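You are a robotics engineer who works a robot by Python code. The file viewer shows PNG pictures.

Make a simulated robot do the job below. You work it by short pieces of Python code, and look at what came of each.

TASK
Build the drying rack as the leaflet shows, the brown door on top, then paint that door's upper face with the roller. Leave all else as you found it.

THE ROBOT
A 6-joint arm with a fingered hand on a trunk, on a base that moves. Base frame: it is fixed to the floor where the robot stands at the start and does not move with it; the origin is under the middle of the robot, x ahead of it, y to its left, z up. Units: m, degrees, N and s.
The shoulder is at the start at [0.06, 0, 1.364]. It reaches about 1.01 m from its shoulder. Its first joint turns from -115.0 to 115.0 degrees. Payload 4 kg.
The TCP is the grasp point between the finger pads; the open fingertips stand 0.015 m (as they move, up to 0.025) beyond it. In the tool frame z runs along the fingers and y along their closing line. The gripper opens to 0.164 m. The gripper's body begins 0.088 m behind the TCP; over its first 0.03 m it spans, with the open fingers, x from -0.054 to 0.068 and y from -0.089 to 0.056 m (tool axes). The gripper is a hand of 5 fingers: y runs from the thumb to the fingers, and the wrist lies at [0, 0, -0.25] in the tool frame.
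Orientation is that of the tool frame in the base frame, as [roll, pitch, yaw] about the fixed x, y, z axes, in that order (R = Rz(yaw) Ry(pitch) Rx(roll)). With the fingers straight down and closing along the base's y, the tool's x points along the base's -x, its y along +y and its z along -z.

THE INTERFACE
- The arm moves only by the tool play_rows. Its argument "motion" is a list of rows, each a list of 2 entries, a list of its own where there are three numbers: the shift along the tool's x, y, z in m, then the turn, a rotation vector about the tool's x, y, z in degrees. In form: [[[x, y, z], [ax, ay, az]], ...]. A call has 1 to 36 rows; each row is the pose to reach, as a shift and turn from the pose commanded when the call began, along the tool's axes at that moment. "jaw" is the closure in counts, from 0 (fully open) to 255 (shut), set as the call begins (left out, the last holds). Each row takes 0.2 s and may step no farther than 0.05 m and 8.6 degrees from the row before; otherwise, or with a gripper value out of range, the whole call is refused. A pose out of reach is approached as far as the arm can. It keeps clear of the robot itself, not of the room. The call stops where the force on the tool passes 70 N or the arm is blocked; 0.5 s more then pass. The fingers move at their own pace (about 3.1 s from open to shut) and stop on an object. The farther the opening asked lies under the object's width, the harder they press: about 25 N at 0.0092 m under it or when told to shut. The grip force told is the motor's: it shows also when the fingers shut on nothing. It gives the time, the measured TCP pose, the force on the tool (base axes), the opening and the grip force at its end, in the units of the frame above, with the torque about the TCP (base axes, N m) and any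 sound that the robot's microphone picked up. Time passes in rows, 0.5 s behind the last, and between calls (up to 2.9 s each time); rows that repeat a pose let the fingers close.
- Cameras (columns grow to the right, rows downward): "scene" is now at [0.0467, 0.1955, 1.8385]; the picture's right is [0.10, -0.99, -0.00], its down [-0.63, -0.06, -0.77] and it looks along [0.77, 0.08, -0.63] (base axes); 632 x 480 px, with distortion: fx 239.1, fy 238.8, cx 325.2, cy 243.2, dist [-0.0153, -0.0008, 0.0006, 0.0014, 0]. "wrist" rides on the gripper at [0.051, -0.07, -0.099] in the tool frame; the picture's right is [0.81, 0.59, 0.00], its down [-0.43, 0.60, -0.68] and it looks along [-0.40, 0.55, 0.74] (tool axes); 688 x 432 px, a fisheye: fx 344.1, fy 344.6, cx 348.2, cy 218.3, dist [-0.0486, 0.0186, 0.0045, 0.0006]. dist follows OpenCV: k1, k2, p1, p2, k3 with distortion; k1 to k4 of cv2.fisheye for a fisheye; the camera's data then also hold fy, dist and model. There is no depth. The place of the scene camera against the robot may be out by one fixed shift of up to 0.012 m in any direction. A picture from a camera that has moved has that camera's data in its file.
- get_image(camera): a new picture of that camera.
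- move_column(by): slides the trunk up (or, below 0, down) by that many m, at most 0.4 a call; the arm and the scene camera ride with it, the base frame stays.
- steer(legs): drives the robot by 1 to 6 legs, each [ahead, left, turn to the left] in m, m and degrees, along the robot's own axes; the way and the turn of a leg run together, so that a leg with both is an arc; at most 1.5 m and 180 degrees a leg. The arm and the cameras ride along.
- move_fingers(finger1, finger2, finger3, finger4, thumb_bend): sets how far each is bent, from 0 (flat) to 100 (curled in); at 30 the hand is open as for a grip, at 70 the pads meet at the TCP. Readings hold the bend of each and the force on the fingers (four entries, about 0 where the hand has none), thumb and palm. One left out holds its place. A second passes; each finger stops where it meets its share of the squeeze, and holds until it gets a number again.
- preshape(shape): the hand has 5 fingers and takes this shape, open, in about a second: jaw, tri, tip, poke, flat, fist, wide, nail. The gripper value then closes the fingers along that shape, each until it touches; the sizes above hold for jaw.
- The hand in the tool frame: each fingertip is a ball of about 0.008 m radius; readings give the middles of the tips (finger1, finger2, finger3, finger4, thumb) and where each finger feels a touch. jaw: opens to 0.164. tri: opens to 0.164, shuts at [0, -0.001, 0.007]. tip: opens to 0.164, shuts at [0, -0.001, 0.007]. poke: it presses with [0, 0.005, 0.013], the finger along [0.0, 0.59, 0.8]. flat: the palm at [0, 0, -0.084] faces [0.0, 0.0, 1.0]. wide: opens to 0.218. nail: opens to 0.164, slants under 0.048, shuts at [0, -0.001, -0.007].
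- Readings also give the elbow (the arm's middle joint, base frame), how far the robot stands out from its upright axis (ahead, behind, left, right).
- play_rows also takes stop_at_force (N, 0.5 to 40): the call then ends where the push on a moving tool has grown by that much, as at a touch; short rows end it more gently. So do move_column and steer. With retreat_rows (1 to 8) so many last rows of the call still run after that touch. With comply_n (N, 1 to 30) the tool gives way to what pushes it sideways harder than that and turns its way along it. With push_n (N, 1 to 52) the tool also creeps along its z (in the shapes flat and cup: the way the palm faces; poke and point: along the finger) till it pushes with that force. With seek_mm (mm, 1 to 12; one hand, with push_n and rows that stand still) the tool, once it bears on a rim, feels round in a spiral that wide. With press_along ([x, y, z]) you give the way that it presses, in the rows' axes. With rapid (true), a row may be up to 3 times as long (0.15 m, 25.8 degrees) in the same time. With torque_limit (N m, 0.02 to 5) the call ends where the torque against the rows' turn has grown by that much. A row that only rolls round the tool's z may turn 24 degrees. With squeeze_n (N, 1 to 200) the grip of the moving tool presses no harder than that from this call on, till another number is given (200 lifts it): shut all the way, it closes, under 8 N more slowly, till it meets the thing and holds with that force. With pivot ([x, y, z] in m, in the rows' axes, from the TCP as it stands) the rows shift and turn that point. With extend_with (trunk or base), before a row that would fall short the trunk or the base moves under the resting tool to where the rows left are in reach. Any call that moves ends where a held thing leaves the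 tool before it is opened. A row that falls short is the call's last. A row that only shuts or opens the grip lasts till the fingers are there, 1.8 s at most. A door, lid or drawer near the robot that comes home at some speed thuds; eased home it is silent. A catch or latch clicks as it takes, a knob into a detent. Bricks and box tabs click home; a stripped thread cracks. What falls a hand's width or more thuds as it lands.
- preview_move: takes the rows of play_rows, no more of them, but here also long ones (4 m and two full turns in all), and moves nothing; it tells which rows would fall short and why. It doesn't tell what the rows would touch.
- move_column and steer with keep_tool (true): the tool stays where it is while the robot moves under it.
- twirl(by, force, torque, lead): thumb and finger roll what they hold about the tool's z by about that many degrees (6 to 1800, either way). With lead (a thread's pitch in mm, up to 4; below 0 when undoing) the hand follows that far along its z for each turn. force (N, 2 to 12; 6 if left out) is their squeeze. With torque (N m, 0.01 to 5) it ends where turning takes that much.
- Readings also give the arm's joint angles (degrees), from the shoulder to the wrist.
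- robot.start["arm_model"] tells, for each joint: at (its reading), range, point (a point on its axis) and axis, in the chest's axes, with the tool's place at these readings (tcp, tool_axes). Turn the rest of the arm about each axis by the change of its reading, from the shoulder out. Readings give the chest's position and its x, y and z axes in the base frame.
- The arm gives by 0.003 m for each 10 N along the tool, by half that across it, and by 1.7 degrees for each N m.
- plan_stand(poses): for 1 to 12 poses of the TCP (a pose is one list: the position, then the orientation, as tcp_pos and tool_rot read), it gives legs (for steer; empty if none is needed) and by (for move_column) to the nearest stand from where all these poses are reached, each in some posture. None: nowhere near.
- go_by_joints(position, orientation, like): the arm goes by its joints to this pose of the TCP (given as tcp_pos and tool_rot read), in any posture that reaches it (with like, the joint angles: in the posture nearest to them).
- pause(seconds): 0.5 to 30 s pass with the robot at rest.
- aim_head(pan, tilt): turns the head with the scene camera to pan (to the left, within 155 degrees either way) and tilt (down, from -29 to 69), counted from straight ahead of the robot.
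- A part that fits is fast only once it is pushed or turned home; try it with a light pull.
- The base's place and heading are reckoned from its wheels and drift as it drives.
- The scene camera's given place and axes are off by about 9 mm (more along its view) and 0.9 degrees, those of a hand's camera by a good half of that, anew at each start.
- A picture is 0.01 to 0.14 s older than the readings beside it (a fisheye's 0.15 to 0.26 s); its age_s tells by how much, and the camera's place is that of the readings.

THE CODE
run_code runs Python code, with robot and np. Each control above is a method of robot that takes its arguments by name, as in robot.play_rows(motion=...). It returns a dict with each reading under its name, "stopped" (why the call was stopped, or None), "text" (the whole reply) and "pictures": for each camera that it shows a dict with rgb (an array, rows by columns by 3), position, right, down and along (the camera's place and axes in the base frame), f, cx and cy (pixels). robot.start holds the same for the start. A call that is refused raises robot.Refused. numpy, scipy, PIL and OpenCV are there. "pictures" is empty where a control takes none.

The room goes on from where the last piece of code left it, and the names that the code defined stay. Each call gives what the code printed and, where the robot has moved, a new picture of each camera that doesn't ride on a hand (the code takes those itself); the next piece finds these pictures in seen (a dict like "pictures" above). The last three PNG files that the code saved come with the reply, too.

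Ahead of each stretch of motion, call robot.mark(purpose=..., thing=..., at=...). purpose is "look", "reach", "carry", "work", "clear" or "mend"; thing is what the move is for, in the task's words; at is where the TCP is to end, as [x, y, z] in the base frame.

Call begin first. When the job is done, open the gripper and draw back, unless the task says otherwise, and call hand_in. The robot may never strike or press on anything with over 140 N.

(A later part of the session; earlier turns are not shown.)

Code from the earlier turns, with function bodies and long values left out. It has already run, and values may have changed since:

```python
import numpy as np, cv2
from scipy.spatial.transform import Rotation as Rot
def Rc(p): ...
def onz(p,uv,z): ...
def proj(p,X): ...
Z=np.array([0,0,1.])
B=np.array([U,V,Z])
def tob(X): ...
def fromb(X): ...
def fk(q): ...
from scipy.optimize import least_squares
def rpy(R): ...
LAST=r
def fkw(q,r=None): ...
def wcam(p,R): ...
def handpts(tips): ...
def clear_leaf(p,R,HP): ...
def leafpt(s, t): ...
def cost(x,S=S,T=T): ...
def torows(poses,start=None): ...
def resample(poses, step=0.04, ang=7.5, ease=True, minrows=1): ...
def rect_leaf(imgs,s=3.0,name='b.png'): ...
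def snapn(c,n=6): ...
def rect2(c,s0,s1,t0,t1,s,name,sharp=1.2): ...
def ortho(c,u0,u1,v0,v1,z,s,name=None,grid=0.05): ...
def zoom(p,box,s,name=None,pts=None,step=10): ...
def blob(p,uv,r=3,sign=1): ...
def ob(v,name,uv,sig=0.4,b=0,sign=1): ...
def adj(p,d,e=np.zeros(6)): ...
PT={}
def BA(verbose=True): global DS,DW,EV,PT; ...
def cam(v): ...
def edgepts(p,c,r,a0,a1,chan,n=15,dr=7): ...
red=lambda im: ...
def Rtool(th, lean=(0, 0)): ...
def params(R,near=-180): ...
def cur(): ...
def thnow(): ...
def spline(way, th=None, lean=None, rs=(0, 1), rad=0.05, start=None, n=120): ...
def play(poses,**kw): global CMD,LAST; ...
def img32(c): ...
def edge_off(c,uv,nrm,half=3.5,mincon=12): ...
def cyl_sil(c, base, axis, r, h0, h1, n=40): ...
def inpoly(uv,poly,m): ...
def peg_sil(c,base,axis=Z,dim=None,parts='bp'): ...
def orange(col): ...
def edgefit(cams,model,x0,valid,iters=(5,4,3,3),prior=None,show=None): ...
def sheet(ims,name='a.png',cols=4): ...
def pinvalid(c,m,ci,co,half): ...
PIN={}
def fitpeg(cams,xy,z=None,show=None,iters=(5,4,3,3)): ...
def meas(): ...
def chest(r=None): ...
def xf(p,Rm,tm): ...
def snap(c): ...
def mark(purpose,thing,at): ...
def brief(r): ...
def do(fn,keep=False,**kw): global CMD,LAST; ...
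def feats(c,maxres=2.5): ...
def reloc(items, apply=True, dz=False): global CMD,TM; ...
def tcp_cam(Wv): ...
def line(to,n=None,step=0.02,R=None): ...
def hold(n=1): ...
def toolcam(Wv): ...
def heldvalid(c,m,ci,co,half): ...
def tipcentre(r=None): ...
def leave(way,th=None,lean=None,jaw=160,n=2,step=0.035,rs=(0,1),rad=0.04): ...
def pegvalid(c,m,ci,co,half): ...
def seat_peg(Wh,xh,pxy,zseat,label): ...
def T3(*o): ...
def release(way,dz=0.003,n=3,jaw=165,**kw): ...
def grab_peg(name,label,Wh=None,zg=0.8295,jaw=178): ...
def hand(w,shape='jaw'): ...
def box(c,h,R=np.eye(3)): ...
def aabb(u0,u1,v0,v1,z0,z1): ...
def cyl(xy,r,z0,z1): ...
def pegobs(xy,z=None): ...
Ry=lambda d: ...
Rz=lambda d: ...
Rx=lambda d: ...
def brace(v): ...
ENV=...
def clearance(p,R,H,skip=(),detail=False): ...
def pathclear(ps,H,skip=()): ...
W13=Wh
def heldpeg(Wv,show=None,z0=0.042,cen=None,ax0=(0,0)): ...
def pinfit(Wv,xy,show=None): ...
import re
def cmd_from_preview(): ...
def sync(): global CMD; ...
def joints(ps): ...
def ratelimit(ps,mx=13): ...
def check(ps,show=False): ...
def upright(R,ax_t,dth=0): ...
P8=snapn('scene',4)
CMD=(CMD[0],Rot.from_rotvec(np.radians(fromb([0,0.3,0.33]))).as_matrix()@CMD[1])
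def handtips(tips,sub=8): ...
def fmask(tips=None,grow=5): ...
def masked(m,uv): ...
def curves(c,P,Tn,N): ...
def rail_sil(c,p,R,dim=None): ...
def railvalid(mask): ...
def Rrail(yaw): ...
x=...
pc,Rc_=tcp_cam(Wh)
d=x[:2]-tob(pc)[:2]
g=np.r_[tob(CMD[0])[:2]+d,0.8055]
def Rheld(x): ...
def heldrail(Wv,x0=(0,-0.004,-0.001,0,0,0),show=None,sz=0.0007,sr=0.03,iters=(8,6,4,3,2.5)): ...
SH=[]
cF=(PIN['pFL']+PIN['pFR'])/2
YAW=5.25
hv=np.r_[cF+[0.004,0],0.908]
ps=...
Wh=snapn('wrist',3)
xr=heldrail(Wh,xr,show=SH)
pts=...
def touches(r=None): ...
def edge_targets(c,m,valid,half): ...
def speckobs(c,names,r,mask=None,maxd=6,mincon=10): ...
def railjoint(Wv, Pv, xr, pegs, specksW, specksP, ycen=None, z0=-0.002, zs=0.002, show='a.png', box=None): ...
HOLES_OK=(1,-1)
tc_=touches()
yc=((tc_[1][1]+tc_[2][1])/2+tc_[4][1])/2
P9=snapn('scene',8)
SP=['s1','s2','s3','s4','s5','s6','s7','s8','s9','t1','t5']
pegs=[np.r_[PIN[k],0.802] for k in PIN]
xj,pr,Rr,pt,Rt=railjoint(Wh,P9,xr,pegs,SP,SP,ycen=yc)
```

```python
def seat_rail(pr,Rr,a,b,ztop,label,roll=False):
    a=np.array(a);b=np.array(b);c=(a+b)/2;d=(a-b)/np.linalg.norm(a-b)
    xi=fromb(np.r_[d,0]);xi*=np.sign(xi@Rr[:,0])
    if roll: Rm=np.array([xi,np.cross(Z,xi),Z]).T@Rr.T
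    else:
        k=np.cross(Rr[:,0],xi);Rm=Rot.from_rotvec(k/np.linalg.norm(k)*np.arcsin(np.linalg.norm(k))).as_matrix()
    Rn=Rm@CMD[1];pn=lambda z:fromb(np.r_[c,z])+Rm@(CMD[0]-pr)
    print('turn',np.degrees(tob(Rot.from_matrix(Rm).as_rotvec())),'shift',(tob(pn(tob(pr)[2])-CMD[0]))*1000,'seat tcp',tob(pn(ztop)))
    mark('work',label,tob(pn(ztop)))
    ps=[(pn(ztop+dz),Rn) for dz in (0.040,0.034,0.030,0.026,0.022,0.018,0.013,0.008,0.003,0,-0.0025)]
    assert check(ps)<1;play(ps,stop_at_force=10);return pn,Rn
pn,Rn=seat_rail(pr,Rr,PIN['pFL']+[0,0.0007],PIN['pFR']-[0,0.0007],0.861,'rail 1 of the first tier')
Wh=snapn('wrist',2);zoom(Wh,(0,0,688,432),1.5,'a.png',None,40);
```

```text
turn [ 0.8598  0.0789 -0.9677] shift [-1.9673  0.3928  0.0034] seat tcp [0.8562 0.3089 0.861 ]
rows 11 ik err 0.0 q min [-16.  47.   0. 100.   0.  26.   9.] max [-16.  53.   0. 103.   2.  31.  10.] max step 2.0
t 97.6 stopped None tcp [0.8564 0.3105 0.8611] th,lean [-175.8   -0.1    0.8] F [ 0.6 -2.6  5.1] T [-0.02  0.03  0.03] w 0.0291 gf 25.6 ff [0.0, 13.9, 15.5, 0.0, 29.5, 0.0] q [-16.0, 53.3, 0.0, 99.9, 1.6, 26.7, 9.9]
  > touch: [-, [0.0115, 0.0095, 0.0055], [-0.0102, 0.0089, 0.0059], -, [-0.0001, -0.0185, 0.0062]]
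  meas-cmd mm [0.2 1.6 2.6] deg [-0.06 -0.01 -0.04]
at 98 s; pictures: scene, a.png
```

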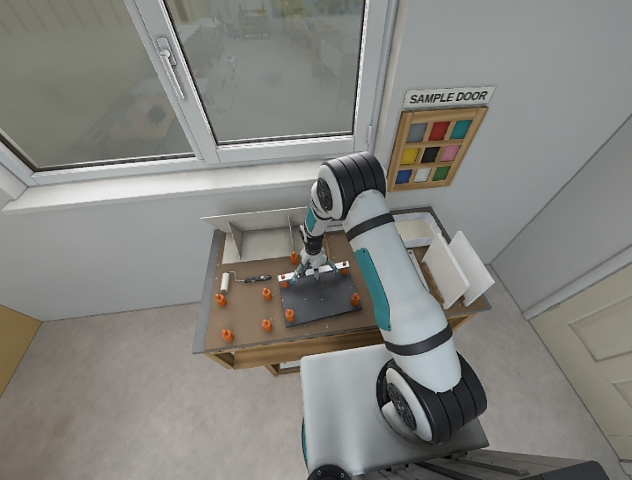

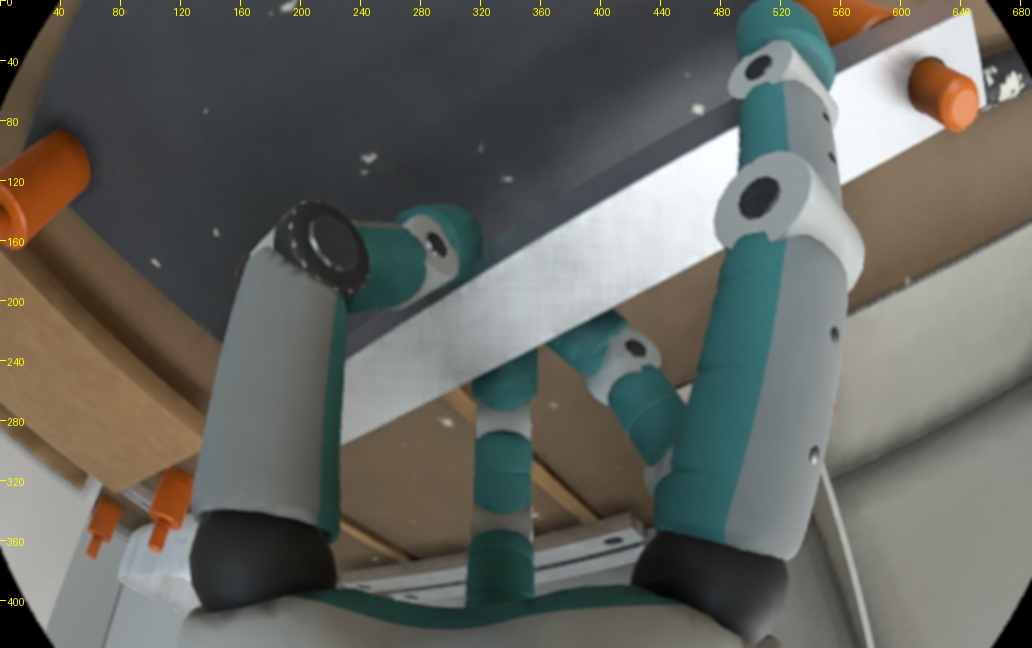

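```python
print(LAST['fingertips'],LAST['bend'])
def fitrail(cams,x0,ztop,masks,show=None,iters=(6,4,3,2.5),freez=False):
    md={id(c):m for c,m in zip(cams,masks)}
    x,n_,rms=edgefit(cams,lambda c,x:rail_sil(c,fromb([x[0],x[1],x[3]]),Rrail(x[2]*100)),np.r_[x0[0],x0[1],x0[2]/100,ztop],lambda c,m,ci,co,h:railvalid(md[id(c)])(c,m,ci,co,h),iters=iters,prior=lambda x:np.r_[(x[3]-ztop)/(0.01 if freez else 0.00005)],show=show)
    return np.array([x[0],x[1],x[2]*100,x[3]]),int(n_),round(rms,2)
tj=[[0.032,-0.0104,0.006],[0.02,0.0275,0.006],[-0.02,0.0275,0.006],[-0.032,-0.0104,0.006],[0,-0.036,0.006]]
m13=fmask(tj,6)
SH=[];print(fitrail([cam(W13)],(1.121,0.109,-1.3),0.806,[m13],SH),fitrail([cam(W13)],(1.159,0.137,-0.7),0.806,[m13],SH))
ortho(cam(P8),0.85,1.25,-0.4,0.35,0.80,1800,'b.png');sheet(SH)
```

```text
[[0.0956, -0.0311, 0.003], [0.0116, 0.0131, 0.005], [-0.0097, 0.0145, 0.0053], [-0.0897, -0.0293, 0.0051], [-0.0001, -0.0241, 0.0064]] [22.0, 66.0, 66.0, 27.0, 61.0]
(array([ 1.1191,  0.1078, -0.5675,  0.806 ]), 59, np.float64(0.17)) (array([ 1.158 ,  0.1414, -0.6861,  0.806 ]), 73, np.float64(0.22))
Traceback (most recent call last):
  File "code57", line 10, in <module>
    ortho(cam(P8),0.85,1.25,-0.4,0.35,0.80,1800,'b.png');sheet(SH)
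                                                         ~~~~~^^^^
  File "code22", line 56, in sheet
    ims=[i for i in ims if i is not None];rows=-(-len(ims)//cols);w_=max(i.width for i in ims);h_=max(i.height for i in ims)
                                                                     ~~~^^^^^^^^^^^^^^^^^^^^^^
ValueError: max() iterable argument is empty
at 98 s; pictures: b.png
```

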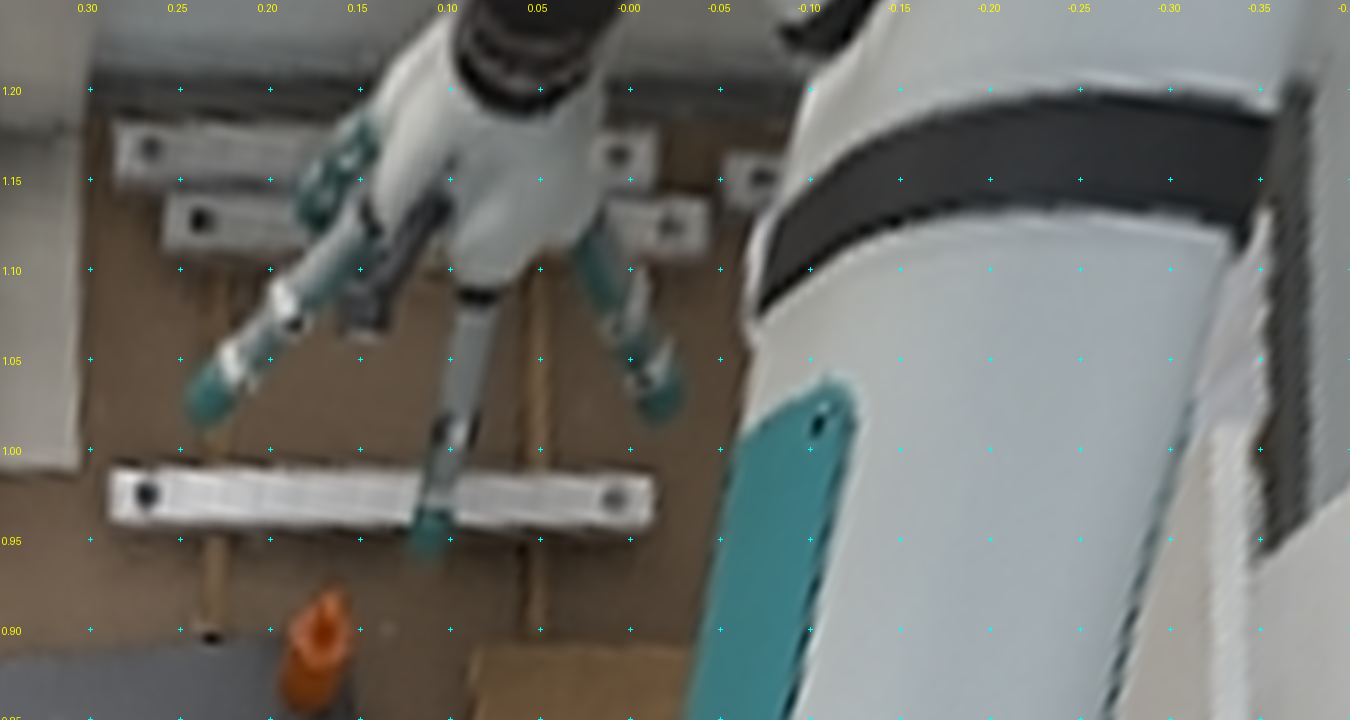

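```python
def railobs(c,yaw,ztop): return box([c[0],c[1],ztop-0.007],[0.15,0.0141,0.007],Rz(90+yaw))
ENV['railF1']=railobs(cF,YAW,0.861);ENV['rail2']=railobs((1.1195,0.108),-0.6,0.806)
Rd=Rtool(-180.5,(14,0));tipoff=np.array([0,0.0165,0.0055])
tipc=np.array([1.1215,0.108,0.814]);gd=tipc-tob(Rd@tipoff)
mark('reach','rail 2 of the first tier',gd)
p,R=cur();b0=tob(p)
ps=[(p+[0,0,0.002],R)]*3+resample(spline([np.r_[b0[:2],0.915],(1.04,0.108,0.90),gd+[-0.005,0,0.045]],th=-180.5,lean=(14,0),rs=(0.2,0.9),rad=0.04),step=0.04)
assert check(ps)<1;pathclear(ps[4:],hand(0.055,'tri'))
play(ps,jaw=180);print(LAST['fingertips'],LAST['bend'])
Wh=snapn('wrist',3);SH=[None];print(fitrail([cam(Wh)],(1.1195,0.108,-0.6),0.806,[fmask()],SH),tob(tcp_cam(Wh)[0]))
zoom(Wh,(0,0,688,432),1.6,'a.png',rail_sil(cam(Wh),fromb([1.1195,0.108,0.806]),Rrail(-0.6))[0],40);W17=Wh
print(clearance(fromb(gd),Rd,hand(0.03,'tri'),(),True))
```

```text
rows 14 ik err 0.0 q min [-16.  47.   0.  54.   1.  26.  -7.] max [  5.  75.   0. 101.   3.  37.   9.] max step 9.0
clearance 2 [('railF1', 0.034, 4), ('onpFR', 0.0495, 4), ('leaf', 0.0863, 5), ('onpFL', 0.0929, 0)]
t 100.8 stopped None tcp [1.1006 0.108  0.8594] th,lean [-180.8   13.9   -0.4] F [ 0.1 -0.2 -0.9] T [-0.02  0.    0.02] w 0.0478 gf 0.0 ff [0.1, 0.0, 0.1, 0.0, 0.0, 0.1] q [4.3, 74.4, 0.0, 55.1, 1.4, 36.5, -4.8]
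  meas-cmd mm [ 1.5 -0.1 -0.9] deg [-0.32  0.1  -0.37]
[[0.1134, -0.0364, -0.0111], [0.0186, 0.0258, 0.0079], [-0.0183, 0.026, 0.0068], [-0.1126, -0.0366, -0.0112], [0.0004, -0.0319, 0.0061]] [0.0, 58.0, 58.0, 0.0, 58.0]
(array([ 1.123 ,  0.1024, -0.5472,  0.806 ]), 62, np.float64(0.07)) [1.1014 0.1076 0.8594]
[('rail2', 0.0002, 2), ('bench', 0.0092, 4), ('rail3', 0.0093, 1), ('trayhandle', 0.0438, 3)]
at 101 s; pictures: scene, a.png
```

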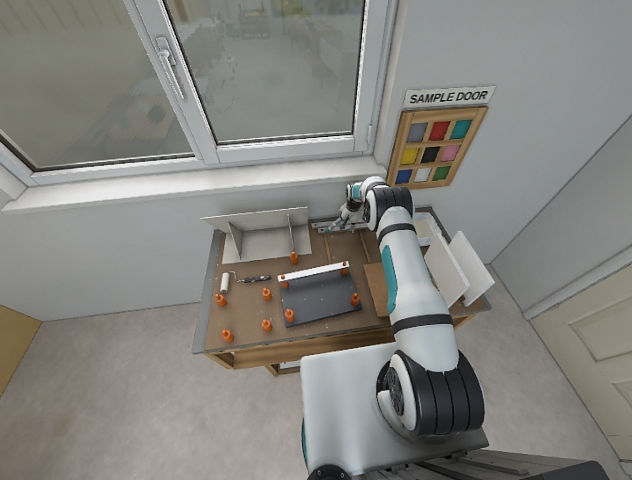

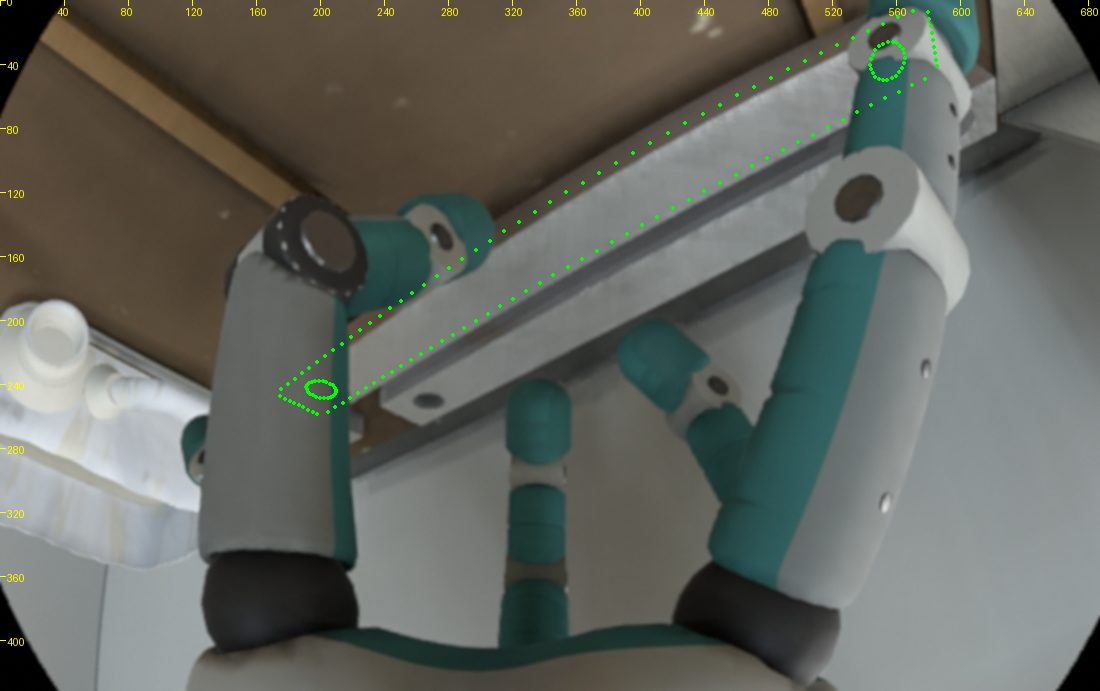

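```python
CMD=(CMD[0],Rot.from_rotvec(np.radians(fromb([-0.25,0.0,-0.2]))).as_matrix()@CMD[1])
gd=gd+[0.0005,0,0]
ps=[(fromb(gd+[0,0,dz]),Rd) for dz in (0.034,0.024,0.015,0.008,0.004,0.001,-0.002,-0.004)];assert check(ps)<1
play(ps,jaw=203,stop_at_force=3);print(LAST['fingertips'])
sync()
```

```text
rows 8 ik err 0.0 q min [ 4. 74.  0. 47.  2. 36. -6.] max [ 4. 83.  0. 55.  2. 37. -5.] max step 3.0
t 103.3 stopped stopped in row 6: the force on the tool changed by as much as was asked; the commanded pose now lies on the row's line, as far along as the tool got tcp [1.107  0.1077 0.8222] th,lean [-180.4   14.1    0.2] F [0.  0.4 3.1] T [ 0.04 -0.04 -0.01] w 0.0329 gf 0.1 ff [0.1, 1.7, 0.6, 0.0, 0.0, 0.0] q [4.4, 81.0, 0.0, 48.2, 2.4, 36.6, -6.1]
  > touch: [-, [0.0183, 0.0162, 0.016], [-0.0175, 0.0163, 0.0158], -, -]
  > stopped in row 6: the force on the tool changed by as much as was asked; the commanded pose now lies on the row's line, as far along as the tool got
[[0.1134, -0.0364, -0.0111], [0.0155, 0.0198, 0.0066], [-0.0137, 0.0198, 0.0061], [-0.1126, -0.0366, -0.0112], [0.0005, -0.0243, 0.007]]
sync [-1.5  0.4 -0.3]
at 103 s; pictures: scene
```

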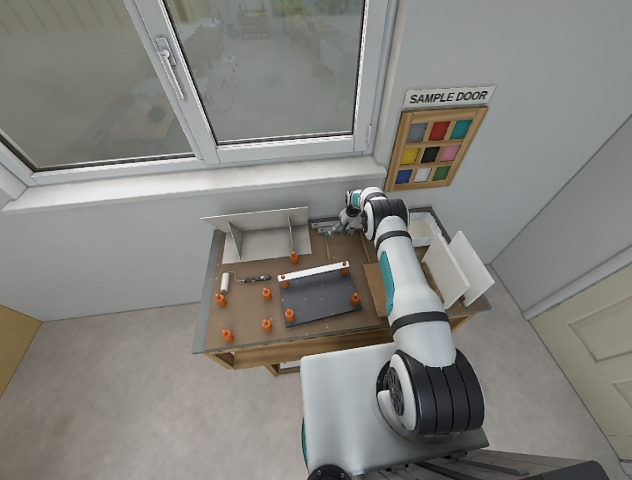

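```python
CMD=(CMD[0],Rd);b0=tob(CMD[0])
mark('work','rail 2 of the first tier',b0+[-0.072,0,0])
ps=line(b0+[-0.072,0,-0.0005],step=0.012)
play(ps,push_n=4,press_along=(Rd.T@-Z).tolist())
sync();CMD=(CMD[0],Rd)
Wh=snapn('wrist',2);zoom(Wh,(0,0,688,432),1.6,'a.png',None,40);
```

```text
t 105.3 stopped None tcp [1.0331 0.1088 0.8137] th,lean [-180.6   14.1    0.2] F [0.3 0.3 0.5] T [-0.02  0.   -0.01] w 0.0327 gf 0.0 ff [0.0, 0.0, 0.0, 0.0, 0.0, 0.0] q [5.0, 70.3, 0.0, 72.6, 3.9, 23.0, -8.3]
sync [ 0.2 -0.1 -0. ]
at 105 s; pictures: scene, a.png
```

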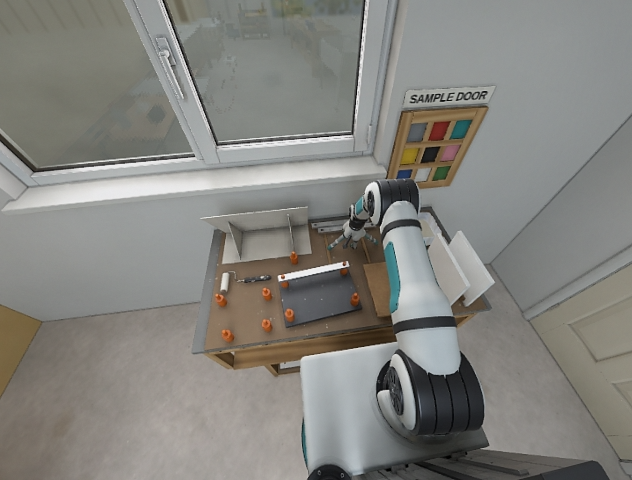

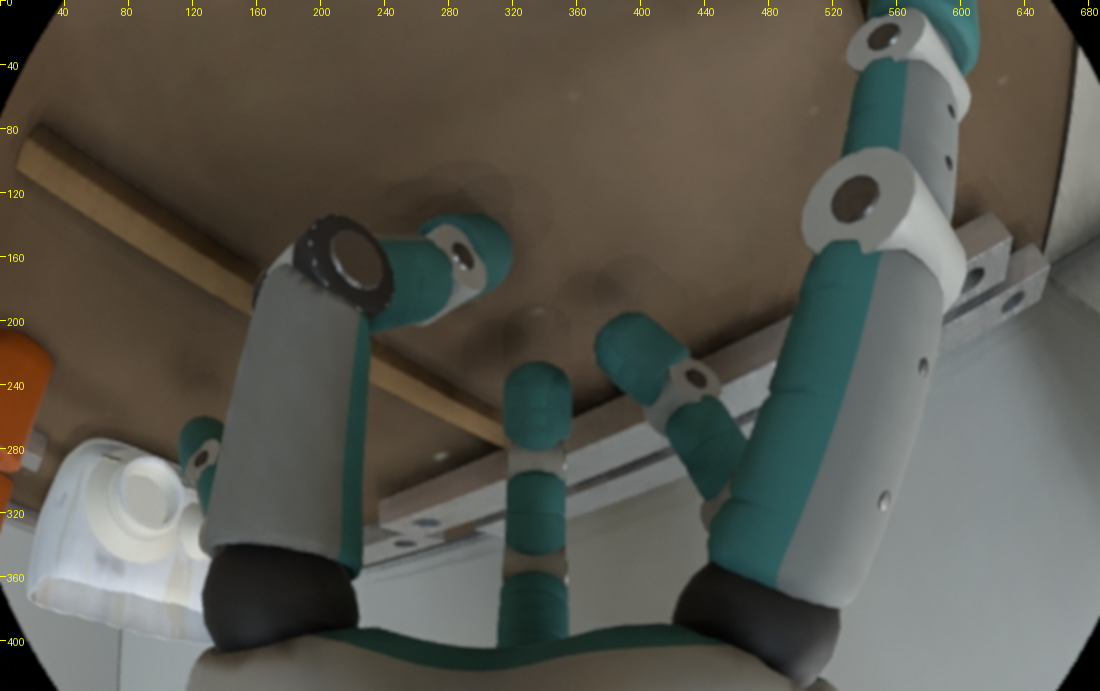

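```python
W18=snapn('wrist',3);P10=snapn('scene',6);mk=fmask(grow=3);SH=[None]
print(fitrail([cam(W18)],(1.118,0.108,-0.6),0.8065,[mk],SH),fitrail([cam(W18)],(1.159,0.138,-0.6),0.8065,[mk],SH),tob(tcp_cam(W18)[0]))
for uv in ((266,327),(253,339.5),(609,172),(634,187.5)): print(tob(onz(cam(W18),[blob(W18,uv,7,-1)],0.8065)))
ortho(cam(P10),0.95,1.25,-0.2,0.35,0.8065,2400,'b.png')
zoom(W18,(200,100,688,380),2.8,'a.png',None,20)
print(LAST['text'])
```

```text
(array([ 1.1201,  0.1096, -0.8108,  0.8065]), 57, np.float64(0.1)) (array([ 1.16  ,  0.1385, -1.0447,  0.8065]), 17, np.float64(0.03)) [1.0336 0.1087 0.8129]
[[ 1.118  -0.0197  0.8065]]
[[ 1.1359 -0.0574  0.8065]]
[[1.1203 0.2419 0.8065]]
[[1.1604 0.2687 0.8065]]
t: 105.3
tcp_pos: [0.9993, -0.2803, 0.8137]
tool_rot: [165.9, -0.3, 68.0]
force: [0.4, 0.2, 0.5]
ft_torque: [-0.02, 0.01, -0.01]
grip_width: 0.0327
grip_force: 0.0
shape: tri
bend: [0.0, 62.0, 62.0, 0.0, 62.0]
finger forces: [0.0, 0.0, 0.0, 0.0, 0.0, 0.0]
fingertips: [[0.1134, -0.0364, -0.0111], [0.0155, 0.0198, 0.0066], [-0.0156, 0.0203, 0.0072], [-0.1126, -0.0366, -0.0112], [0.0005, -0.0243, 0.007]]
joint angles: [5.0, 70.3, 0.0, 72.6, 3.9, 23.0, -8.3]
elbow: [0.6946, -0.1342, 1.3561]
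joints allow a turn about the tool's z of: [180.0, -160.0]
trunk travel left (down, up): [-0.803, 0.187]
robot x, y, heading: [0.334, 0.0465, -22.0]
stands out: [0.791, 0.351, 0.314, 0.308]
chest position: [0.334, 0.0423, 1.2744]
chest axes: [[0.9282, -0.3721, -0.0023], [0.3721, 0.9282, -0.0006], [0.0024, -0.0003, 1.0]]
head pan, tilt: [-8.0, 52.0]
at 105 s; pictures: b.png, a.png
```

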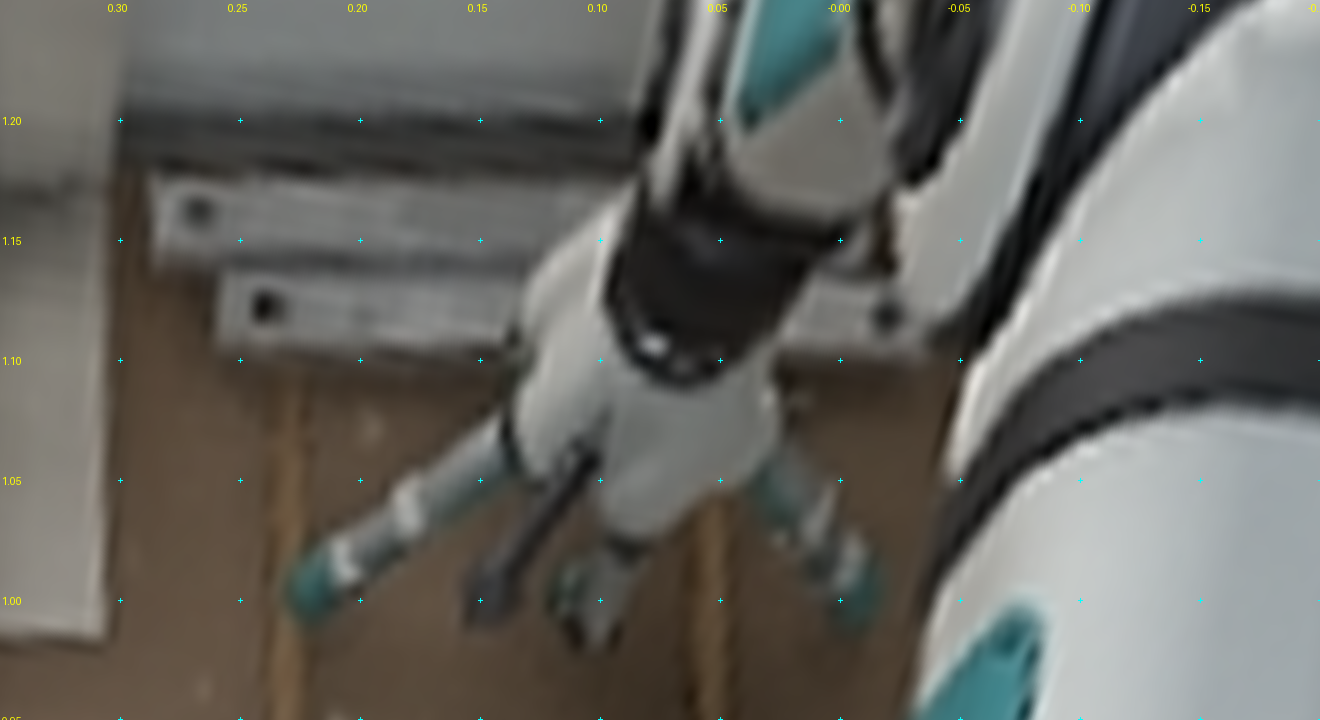

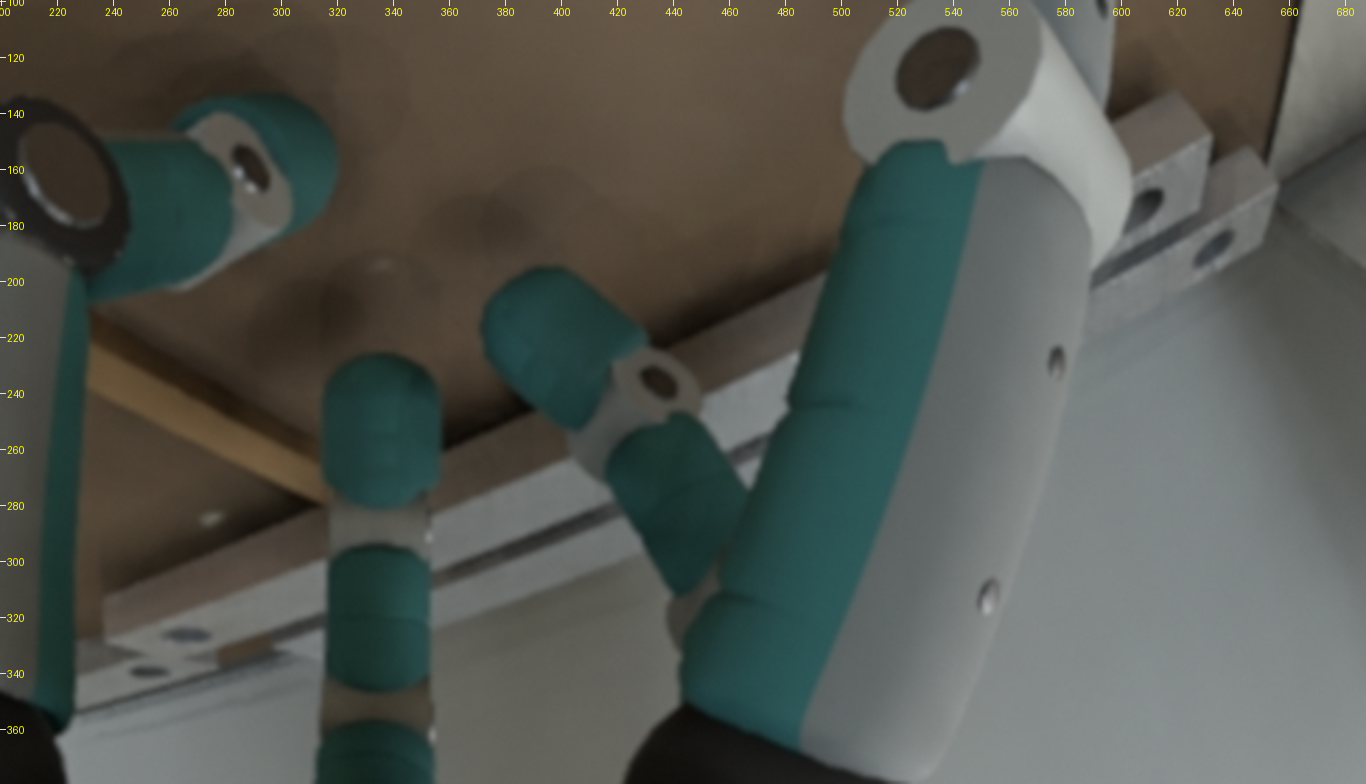

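```python
tipoff=np.array([0,0.0235,0.0064]);gd=np.array([1.1398,0.109,0.819])-tob(Rd@tipoff)
mark('mend','rail 2 of the first tier',gd)
b0=tob(CMD[0])
ps=resample(spline([b0+[0.02,0,0.03],gd+[0,0,0.028],gd+[0,0,0.012]],rad=0.02),step=0.02);assert check(ps)<1;pathclear(ps,hand(0.042,'tri'),('bench',))
play(ps,jaw=190)
Wh=snapn('wrist',2);print(fitrail([cam(Wh)],(1.122,0.109,-0.7),0.8065,[fmask()]),tob(tcp_cam(Wh)[0]),LAST['fingertips'])
tt=np.array(LAST['fingertips']);pc,Rc_=tcp_cam(Wh);print(tob(tt@Rc_.T+pc))
```

```text
rows 7 ik err 0.0 q min [ 4. 70.  0. 44.  2. 23. -8.] max [ 5. 82.  0. 72.  3. 40. -5.] max step 7.0
clearance 6 [('rail2', 0.0121, 4), ('rail3', 0.0174, 2), ('sill', 0.043, 8), ('trayhandle', 0.0449, 3)]
t 107.2 stopped None tcp [1.1162 0.1092 0.8312] th,lean [-180.3   14.     0.3] F [-0.7 -1.5 -0.7] T [-0.03 -0.   -0.01] w 0.0402 gf 0.0 ff [0.1, 0.1, 0.0, 0.0, 0.1, 0.0] q [4.2, 81.9, 0.0, 44.9, 2.1, 39.2, -5.7]
  meas-cmd mm [ 0.7 -0.  -0.3] deg [ 0.28 -0.    0.23]
(array([ 1.1203,  0.078 , -0.6124,  0.8065]), 45, np.float64(0.07)) [1.1159 0.1094 0.83  ] [[0.1134, -0.0364, -0.0111], [0.0172, 0.0231, 0.0067], [-0.0173, 0.0238, 0.007], [-0.1126, -0.0366, -0.0112], [0.0, -0.0295, 0.0067]]
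[[ 1.0786  0.223   0.8326]
 [ 1.14    0.1265  0.8292]
 [ 1.1406  0.092   0.8289]
 [ 1.077  -0.003   0.8315]
 [ 1.0889  0.1096  0.8164]]
at 107 s; pictures: scene
```

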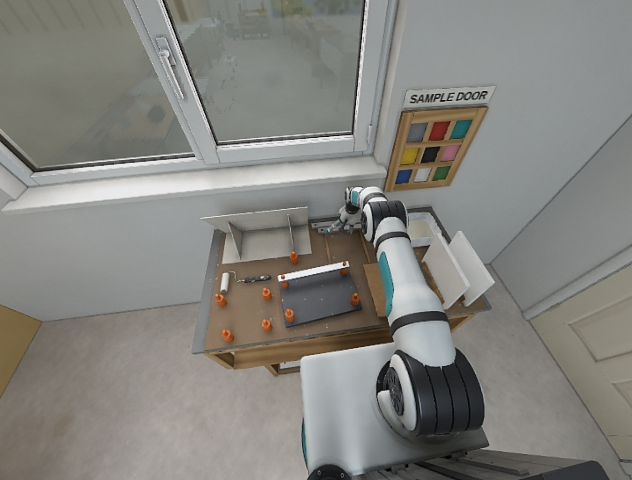

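```python
CMD=(CMD[0],Rot.from_rotvec(np.radians(fromb([0.25,0.0,0.2]))).as_matrix()@CMD[1]);Rd=CMD[1]
play([(fromb(gd+[0,0,dz]),Rd) for dz in (0.007,0.003,0,-0.003,-0.006,-0.008)],stop_at_force=5)
sync();CMD=(CMD[0],Rd);b0=tob(CMD[0]);print(b0)
mark('work','rail 2 of the first tier',b0+[-0.07,0,0])
ps=[(fromb(b0+[-du,0,-dz]),Rd) for du,dz in ((0.001,0.001),(0.004,0.0015),(0.01,0.002),(0.02,0.0025),(0.032,0.0025),(0.044,0.0025),(0.056,0.0025),(0.066,0.0025),(0.07,0.0025))]
play(ps)
Wh=snapn('wrist',2);zoom(Wh,(0,0,688,432),1.6,'a.png',None,40);
```

```text
t 108.8 stopped stopped in row 6: the force on the tool changed by as much as was asked; the commanded pose now lies on the row's line, as far along as the tool got tcp [1.1151 0.1079 0.8206] th,lean [-180.4   14.3    0.2] F [0.8 1.2 1.8] T [-0.   -0.02  0.02] w 0.0412 gf 0.0 ff [0.1, 1.5, 0.1, 0.1, 0.0, 0.0] q [4.3, 83.7, 0.0, 43.0, 2.2, 39.0, -5.8]
  > touch: [-, [0.0122, 0.0253, 0.0159], -, -, -]
  > stopped in row 6: the force on the tool changed by as much as was asked; the commanded pose now lies on the row's line, as far along as the tool got
sync [ 0.6  1.1 -1. ]
[1.1157 0.109  0.8196]
t 110.9 stopped None tcp [1.0471 0.1095 0.8178] th,lean [-180.4   14.3    0.2] F [-0.1  0.3  0.7] T [ 0.04 -0.02 -0.03] w 0.0412 gf 0.1 ff [0.0, 1.3, 0.0, 0.1, 0.0, 0.0] q [4.8, 71.5, 0.0, 69.3, 3.6, 25.0, -7.8]
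  > touch: [-, [0.0174, 0.0189, 0.0104], -, -, -]
  meas-cmd mm [1.4 0.6 0.7] deg [-0.07 -0.3  -0.07]
at 111 s; pictures: scene, a.png
```

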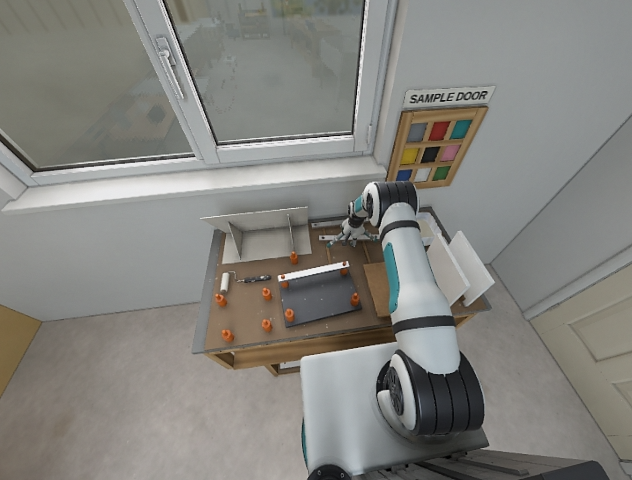

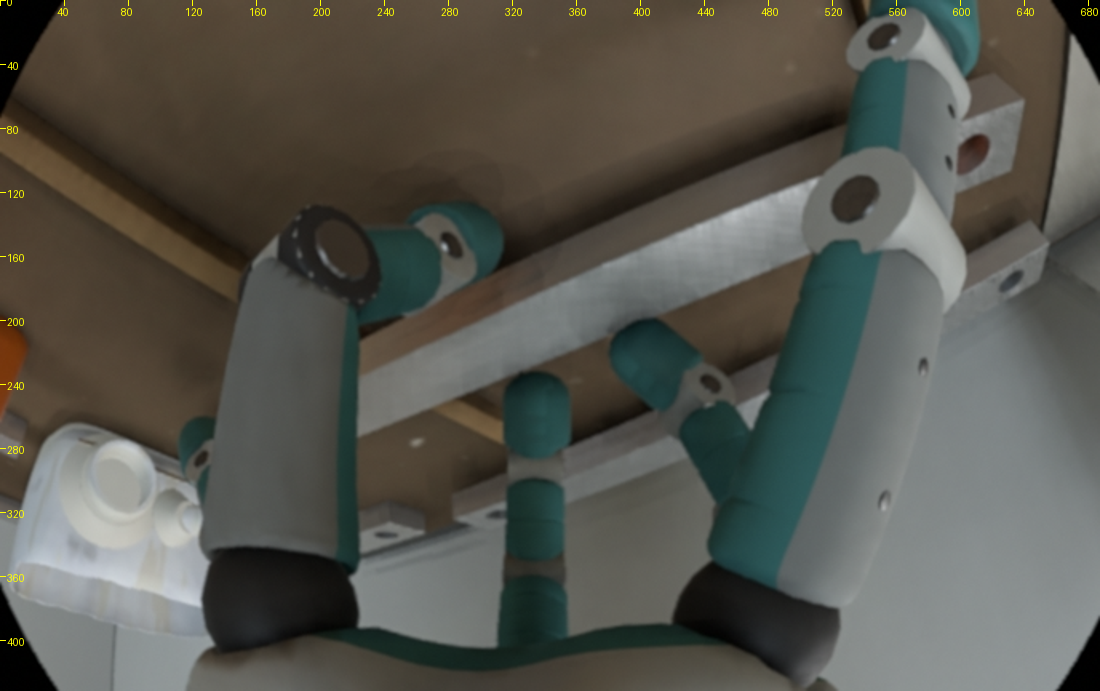

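```python
W19=snapn('wrist',3);P11=snapn('scene',6);mk=fmask(grow=3);SH=[None]
print(tob(onz(cam(W19),[blob(W19,(607,96),9,-1)],0.8065)),tob(tcp_cam(W19)[0]))
ortho(cam(P11),0.85,1.25,-0.2,0.35,0.8065,2000,'b.png')
x0=np.array([1.052,0.109,0.8065,0,0,0])
def railpose(x): return fromb(x[:3]),B.T@Rot.from_rotvec(x[3:6]).as_matrix()@Rz(90)
x,n_,rms=edgefit([cam(W19)],lambda c,x:rail_sil(c,*railpose(x)),x0,railvalid(mk),iters=(12,9,6,4,3),prior=lambda x:np.r_[(x[2]-0.8065)/0.002,x[3:5]/0.1]);print(x[:3],np.degrees(x[3:]),n_,rms)
zoom(W19,(200,0,688,380),2.5,'a.png',rail_sil(cam(W19),*railpose(x))[0],20);
```

```text
[[1.073  0.2434 0.8065]] [1.0475 0.1092 0.8176]
[1.0513 0.1538 0.8061] [-30.336   -2.0102 -32.8144] 33 0.18036680752707882
at 111 s; pictures: b.png, a.png
```

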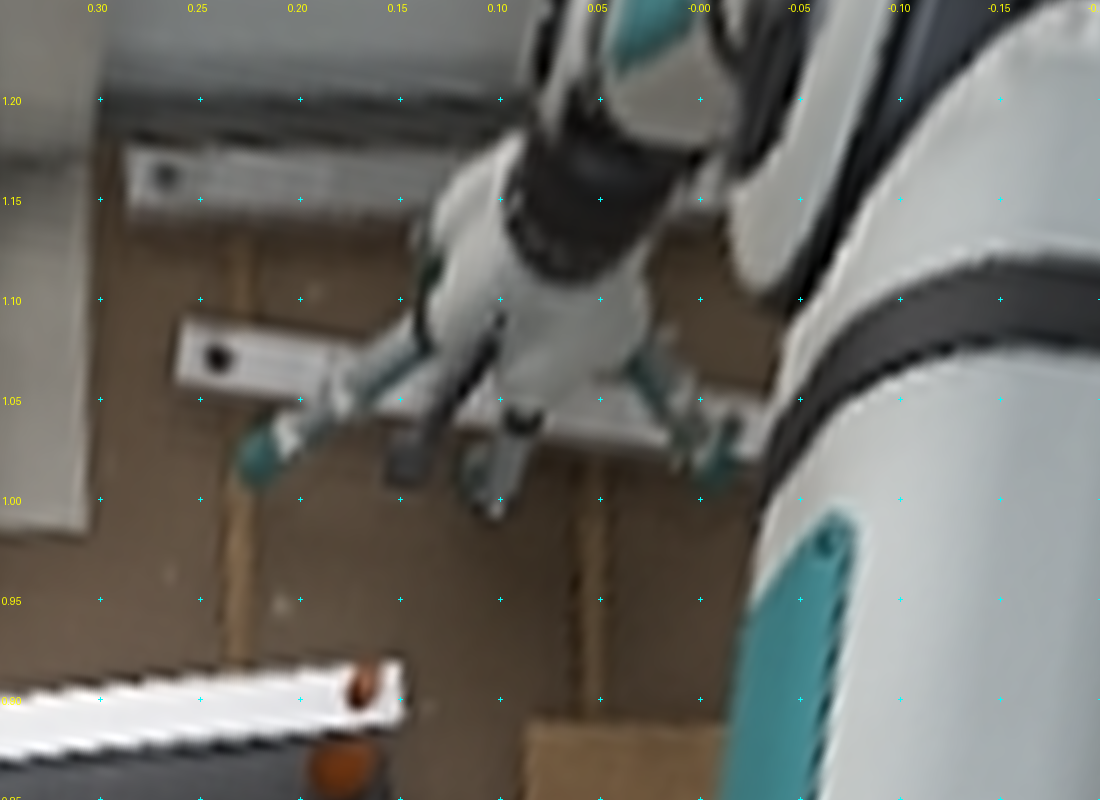

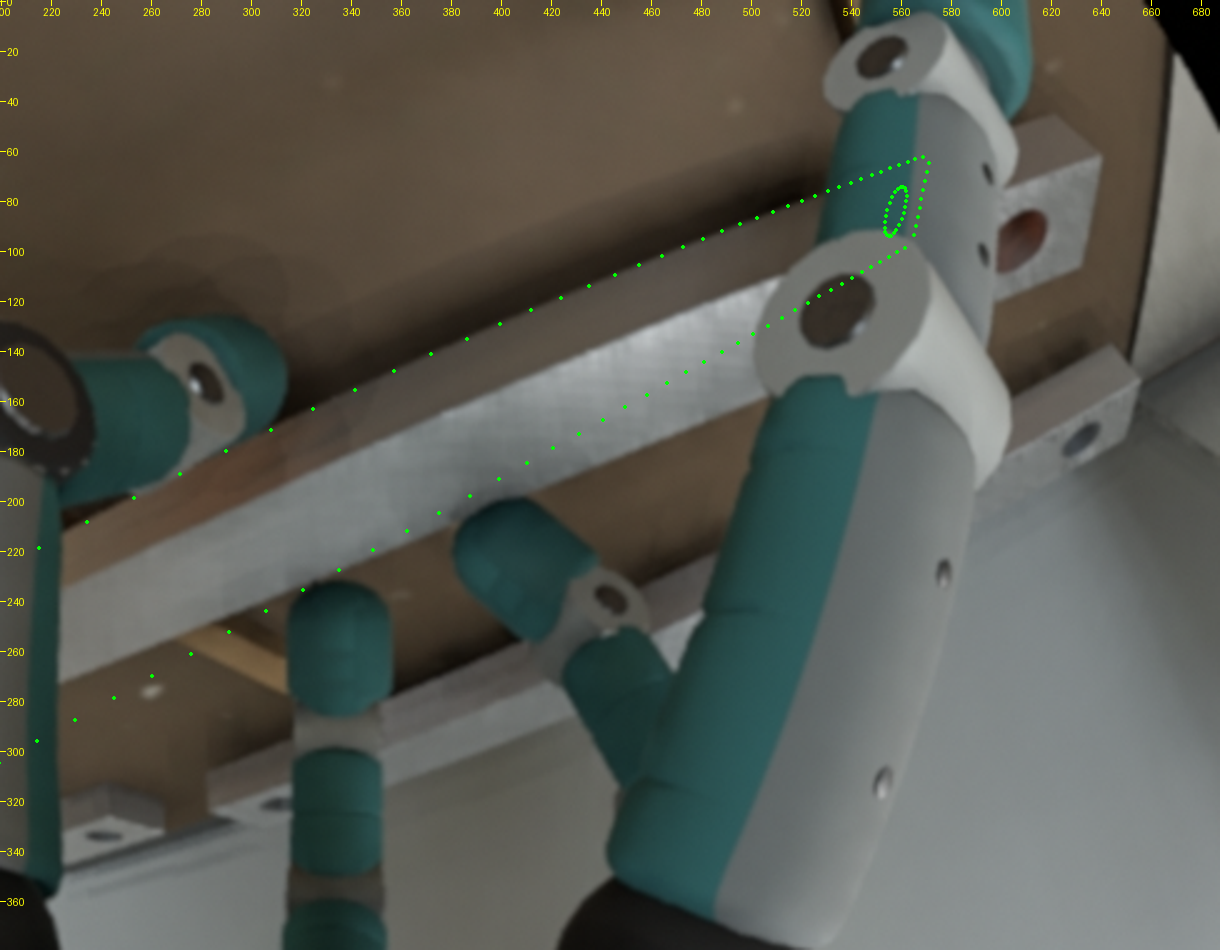

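```python
fr=fitrail([cam(W19)],(1.055,0.114,-8),0.8065,[mk],iters=(6,4,3,2.5));print(fr)
xr_=fr[0];assert fr[1]>40
ENV['rail2']=railobs(xr_[:2],xr_[2],0.8065)
d=tob(CMD[0])[:2]-tob(tcp_cam(W19)[0])[:2]
Rg_=Rtool(-180+xr_[2],(2,0));g=np.r_[xr_[:2]+d-tob(Rg_@np.array([0,-0.003,0.006]))[:2],0.8055]
mark('reach','rail 2 of the first tier',g)
b0=tob(CMD[0])
ps=hold(1)+resample(spline([np.r_[(b0[:2]+g[:2])/2+[0.002,0],0.826],g],th=-180+xr_[2],lean=(2,0),rs=(0,0.8),rad=0.01),step=0.008,ang=4);assert check(ps)<1
for p,R in ps: print(clearance(p,R,hand(0.06,'tri'),(),True)[:2])
```

```text
(array([ 1.062 ,  0.1483, -8.1285,  0.8065]), 50, np.float64(0.19))
rows 9 ik err 0.0 q min [ 1. 72.  0. 43.  0. 25. -8.] max [ 5. 85.  0. 69.  4. 51.  7.] max step 6.0
[('bench', 0.0073, 4), ('rail2', 0.0081, 1)]
[('bench', 0.0094, 4), ('rail2', 0.01, 1)]
[('rail2', 0.0132, 1), ('bench', 0.0136, 4)]
[('rail2', 0.0157, 1), ('bench', 0.0173, 4)]
[('rail2', 0.0158, 1), ('bench', 0.0173, 4)]
[('bench', 0.0139, 4), ('rail2', 0.0148, 1)]
[('bench', 0.0093, 4), ('rail2', 0.015, 4)]
[('bench', 0.0053, 4), ('rail2', 0.0142, 4)]
[('bench', 0.0034, 4), ('rail2', 0.0139, 4)]
at 111 s; pictures: none, as the robot has not moved
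```

```python
ctr=np.array([1.0568,0.1128]);ENV['rail2']=railobs(ctr,xr_[2],0.8065)
g=np.r_[ctr+d-tob(Rg_@np.array([0,-0.003,0.006]))[:2],0.806]
mark('reach','rail 2 of the first tier',g)
ps=hold(1)+resample(spline([np.r_[(b0[:2]+g[:2])/2+[0.002,0],0.824],g],th=-180+xr_[2],lean=(2,0),rs=(0,0.8),rad=0.01),step=0.008,ang=4);assert check(ps)<1
pathclear(ps[2:],hand(0.055,'tri'),('bench',))
play(ps,jaw=168)
assert np.linalg.norm(LAST['force'])<4
play(hold(1),jaw=255);print(LAST['fingertips'])
assert 0.024<LAST['grip_width']<0.032
Wh=snapn('wrist',3);xr=heldrail(Wh,(0,-0.003,-0.002,np.radians(2),0,0))
zoom(Wh,(0,0,688,432),1.5,'a.png',rail_sil(toolcam(Wh),xr[:3],Rheld(xr))[0],40);
```

```text
rows 7 ik err 0.0 q min [ 4. 72.  0. 44.  0. 25. -8.] max [ 5. 84.  0. 69.  4. 50.  4.] max step 6.0
clearance 4 [('rail2', 0.0114, 4), ('rail3', 0.0327, 1), ('sill', 0.0491, 8), ('spout', 0.0547, 3)]
t 114.0 stopped None tcp [1.0579 0.1121 0.8065] th,lean [-188.3    2.1   -0.5] F [ 0.  -0.1  0.7] T [ 0.02  0.01 -0.03] w 0.0547 gf 0.0 ff [0.1, 0.0, 0.0, 0.0, 0.7, 0.0] q [3.9, 82.7, 0.0, 46.1, -0.3, 48.8, 4.2]
  > touch: [-, -, -, -, [0.0008, -0.0376, 0.0156]]
  meas-cmd mm [ 0.2 -0.   0.5] deg [-0.51 -0.15 -0.13]
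t 115.5 stopped None tcp [1.0572 0.1129 0.8071] th,lean [-188.3    2.1   -0.5] F [0.8 0.5 0.5] T [-0.01  0.03  0.03] w 0.0271 gf 13.0 ff [0.1, 0.0, 1.3, 0.0, 1.3, 0.0] q [3.8, 82.7, 0.0, 46.0, -0.3, 48.8, 4.3]
  > mean force: [-0.15, -0.16, 0.47]
  > touch: [-, -, [-0.0107, 0.0074, 0.0069], -, [0.0011, -0.023, 0.0104]]
  meas-cmd mm [-0.5  0.8  1.1] deg [-0.51 -0.15 -0.13]
[[0.1134, -0.0364, -0.0111], [0.0108, 0.0149, 0.0073], [-0.0109, 0.0144, 0.0073], [-0.1126, -0.0366, -0.0112], [-0.0003, -0.0271, 0.0073]]
held rail [-3.1477 -3.8484 -1.9507] rot [ 3.3457  0.0425 -0.86  ] 33 0.07
at 115 s; pictures: scene, a.png
```

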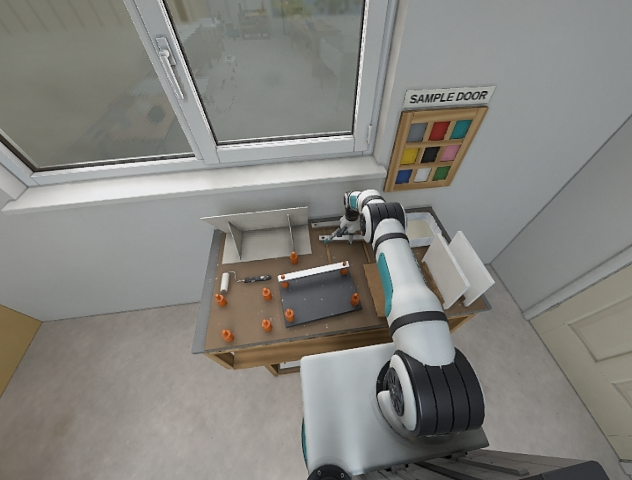

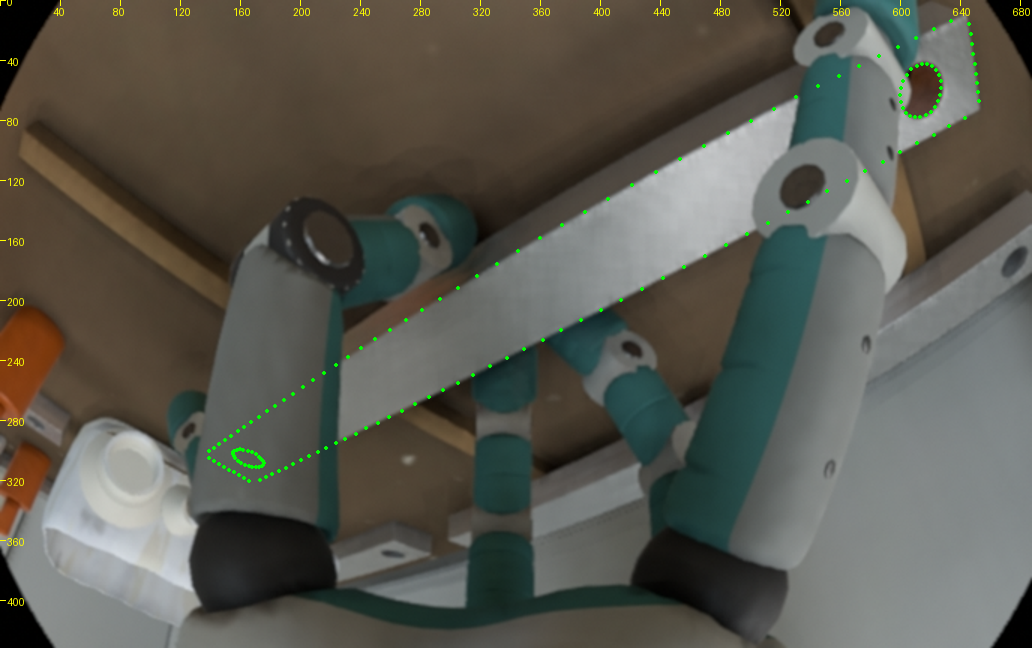

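```python
del ENV['rail2']
cN=(PIN['pNL']+PIN['pNR'])/2
hv=np.r_[cN+[0.003,0.002],0.908]
mark('carry','rail 2 of the first tier',np.r_[hv[:2],0.86])
ps=hold(2)+resample(spline([np.r_[g[:2],0.925],np.r_[hv[:2],0.925],hv],th=-180+YAW-0.8,lean=(1,0),rs=(0.25,0.85),rad=0.04),step=0.03);assert check(ps)<1
play(ps)
Wh=snapn('wrist',3);xr=heldrail(Wh,xr);P9=snapn('scene',8)
tc_=touches();yc=((tc_[1][1]+tc_[2][1])/2+tc_[4][1])/2;print(yc)
xj,pr,Rr,pt,Rt=railjoint(Wh,P9,xr,[np.r_[PIN[k],0.802] for k in ('pNL','pNR')],SP,SP,ycen=yc,z0=-0.003)
```

```text
rows 21 ik err 0.0 q min [-21.  33.   0.  45.  -1.  13.   4.] max [  4.  84.   0. 131.   0.  52.  17.] max step 8.0
t 120.2 stopped None tcp [0.7082 0.2988 0.9071] th,lean [-176.1    0.7   -0.5] F [-0.3  0.3 -1.1] T [-0.03  0.01 -0.03] w 0.0274 gf 25.1 ff [0.1, 15.1, 12.3, 0.1, 26.8, 0.0] q [-21.3, 35.4, 0.0, 130.2, -2.4, 13.7, 19.1]
  > touch: [-, [0.0071, 0.0074, 0.0051], [-0.0078, 0.0083, 0.0045], -, [-0.0002, -0.0196, 0.0061]]
  meas-cmd mm [ 0.4  2.1 -0.9] deg [-0.44  0.27 -0.51]
held rail [-2.8919 -3.599  -2.0765] rot [ 0.2441  0.9764 -0.2691] 51 0.18
-0.005875
rail in tool [-3.8868 -5.2024 -4.3171] [1.4622 0.5008 0.1083] | wrist err [-1.9462 -0.3401  1.1918] [ 0.0011 -0.0008  0.0193] | head err [-1.5281 -0.1048  3.4943] [-0.0665  0.1585  0.0119]
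n [50, 59, 10, 34, 0, 41] specks [('s5', 2.4, -0.3), ('s9', -1.0, 1.0)] 3 holes [(1, [-0.03, 0.09]), (-1, [0.02, 0.09])] cost 14.7
holes at [0.6935 0.4239 0.9111] [0.7118 0.1645 0.9108] tcp [0.7076 0.2984 0.9067] cmd [0.7078 0.2966 0.908 ]
at 120 s; pictures: scene, a.png
```

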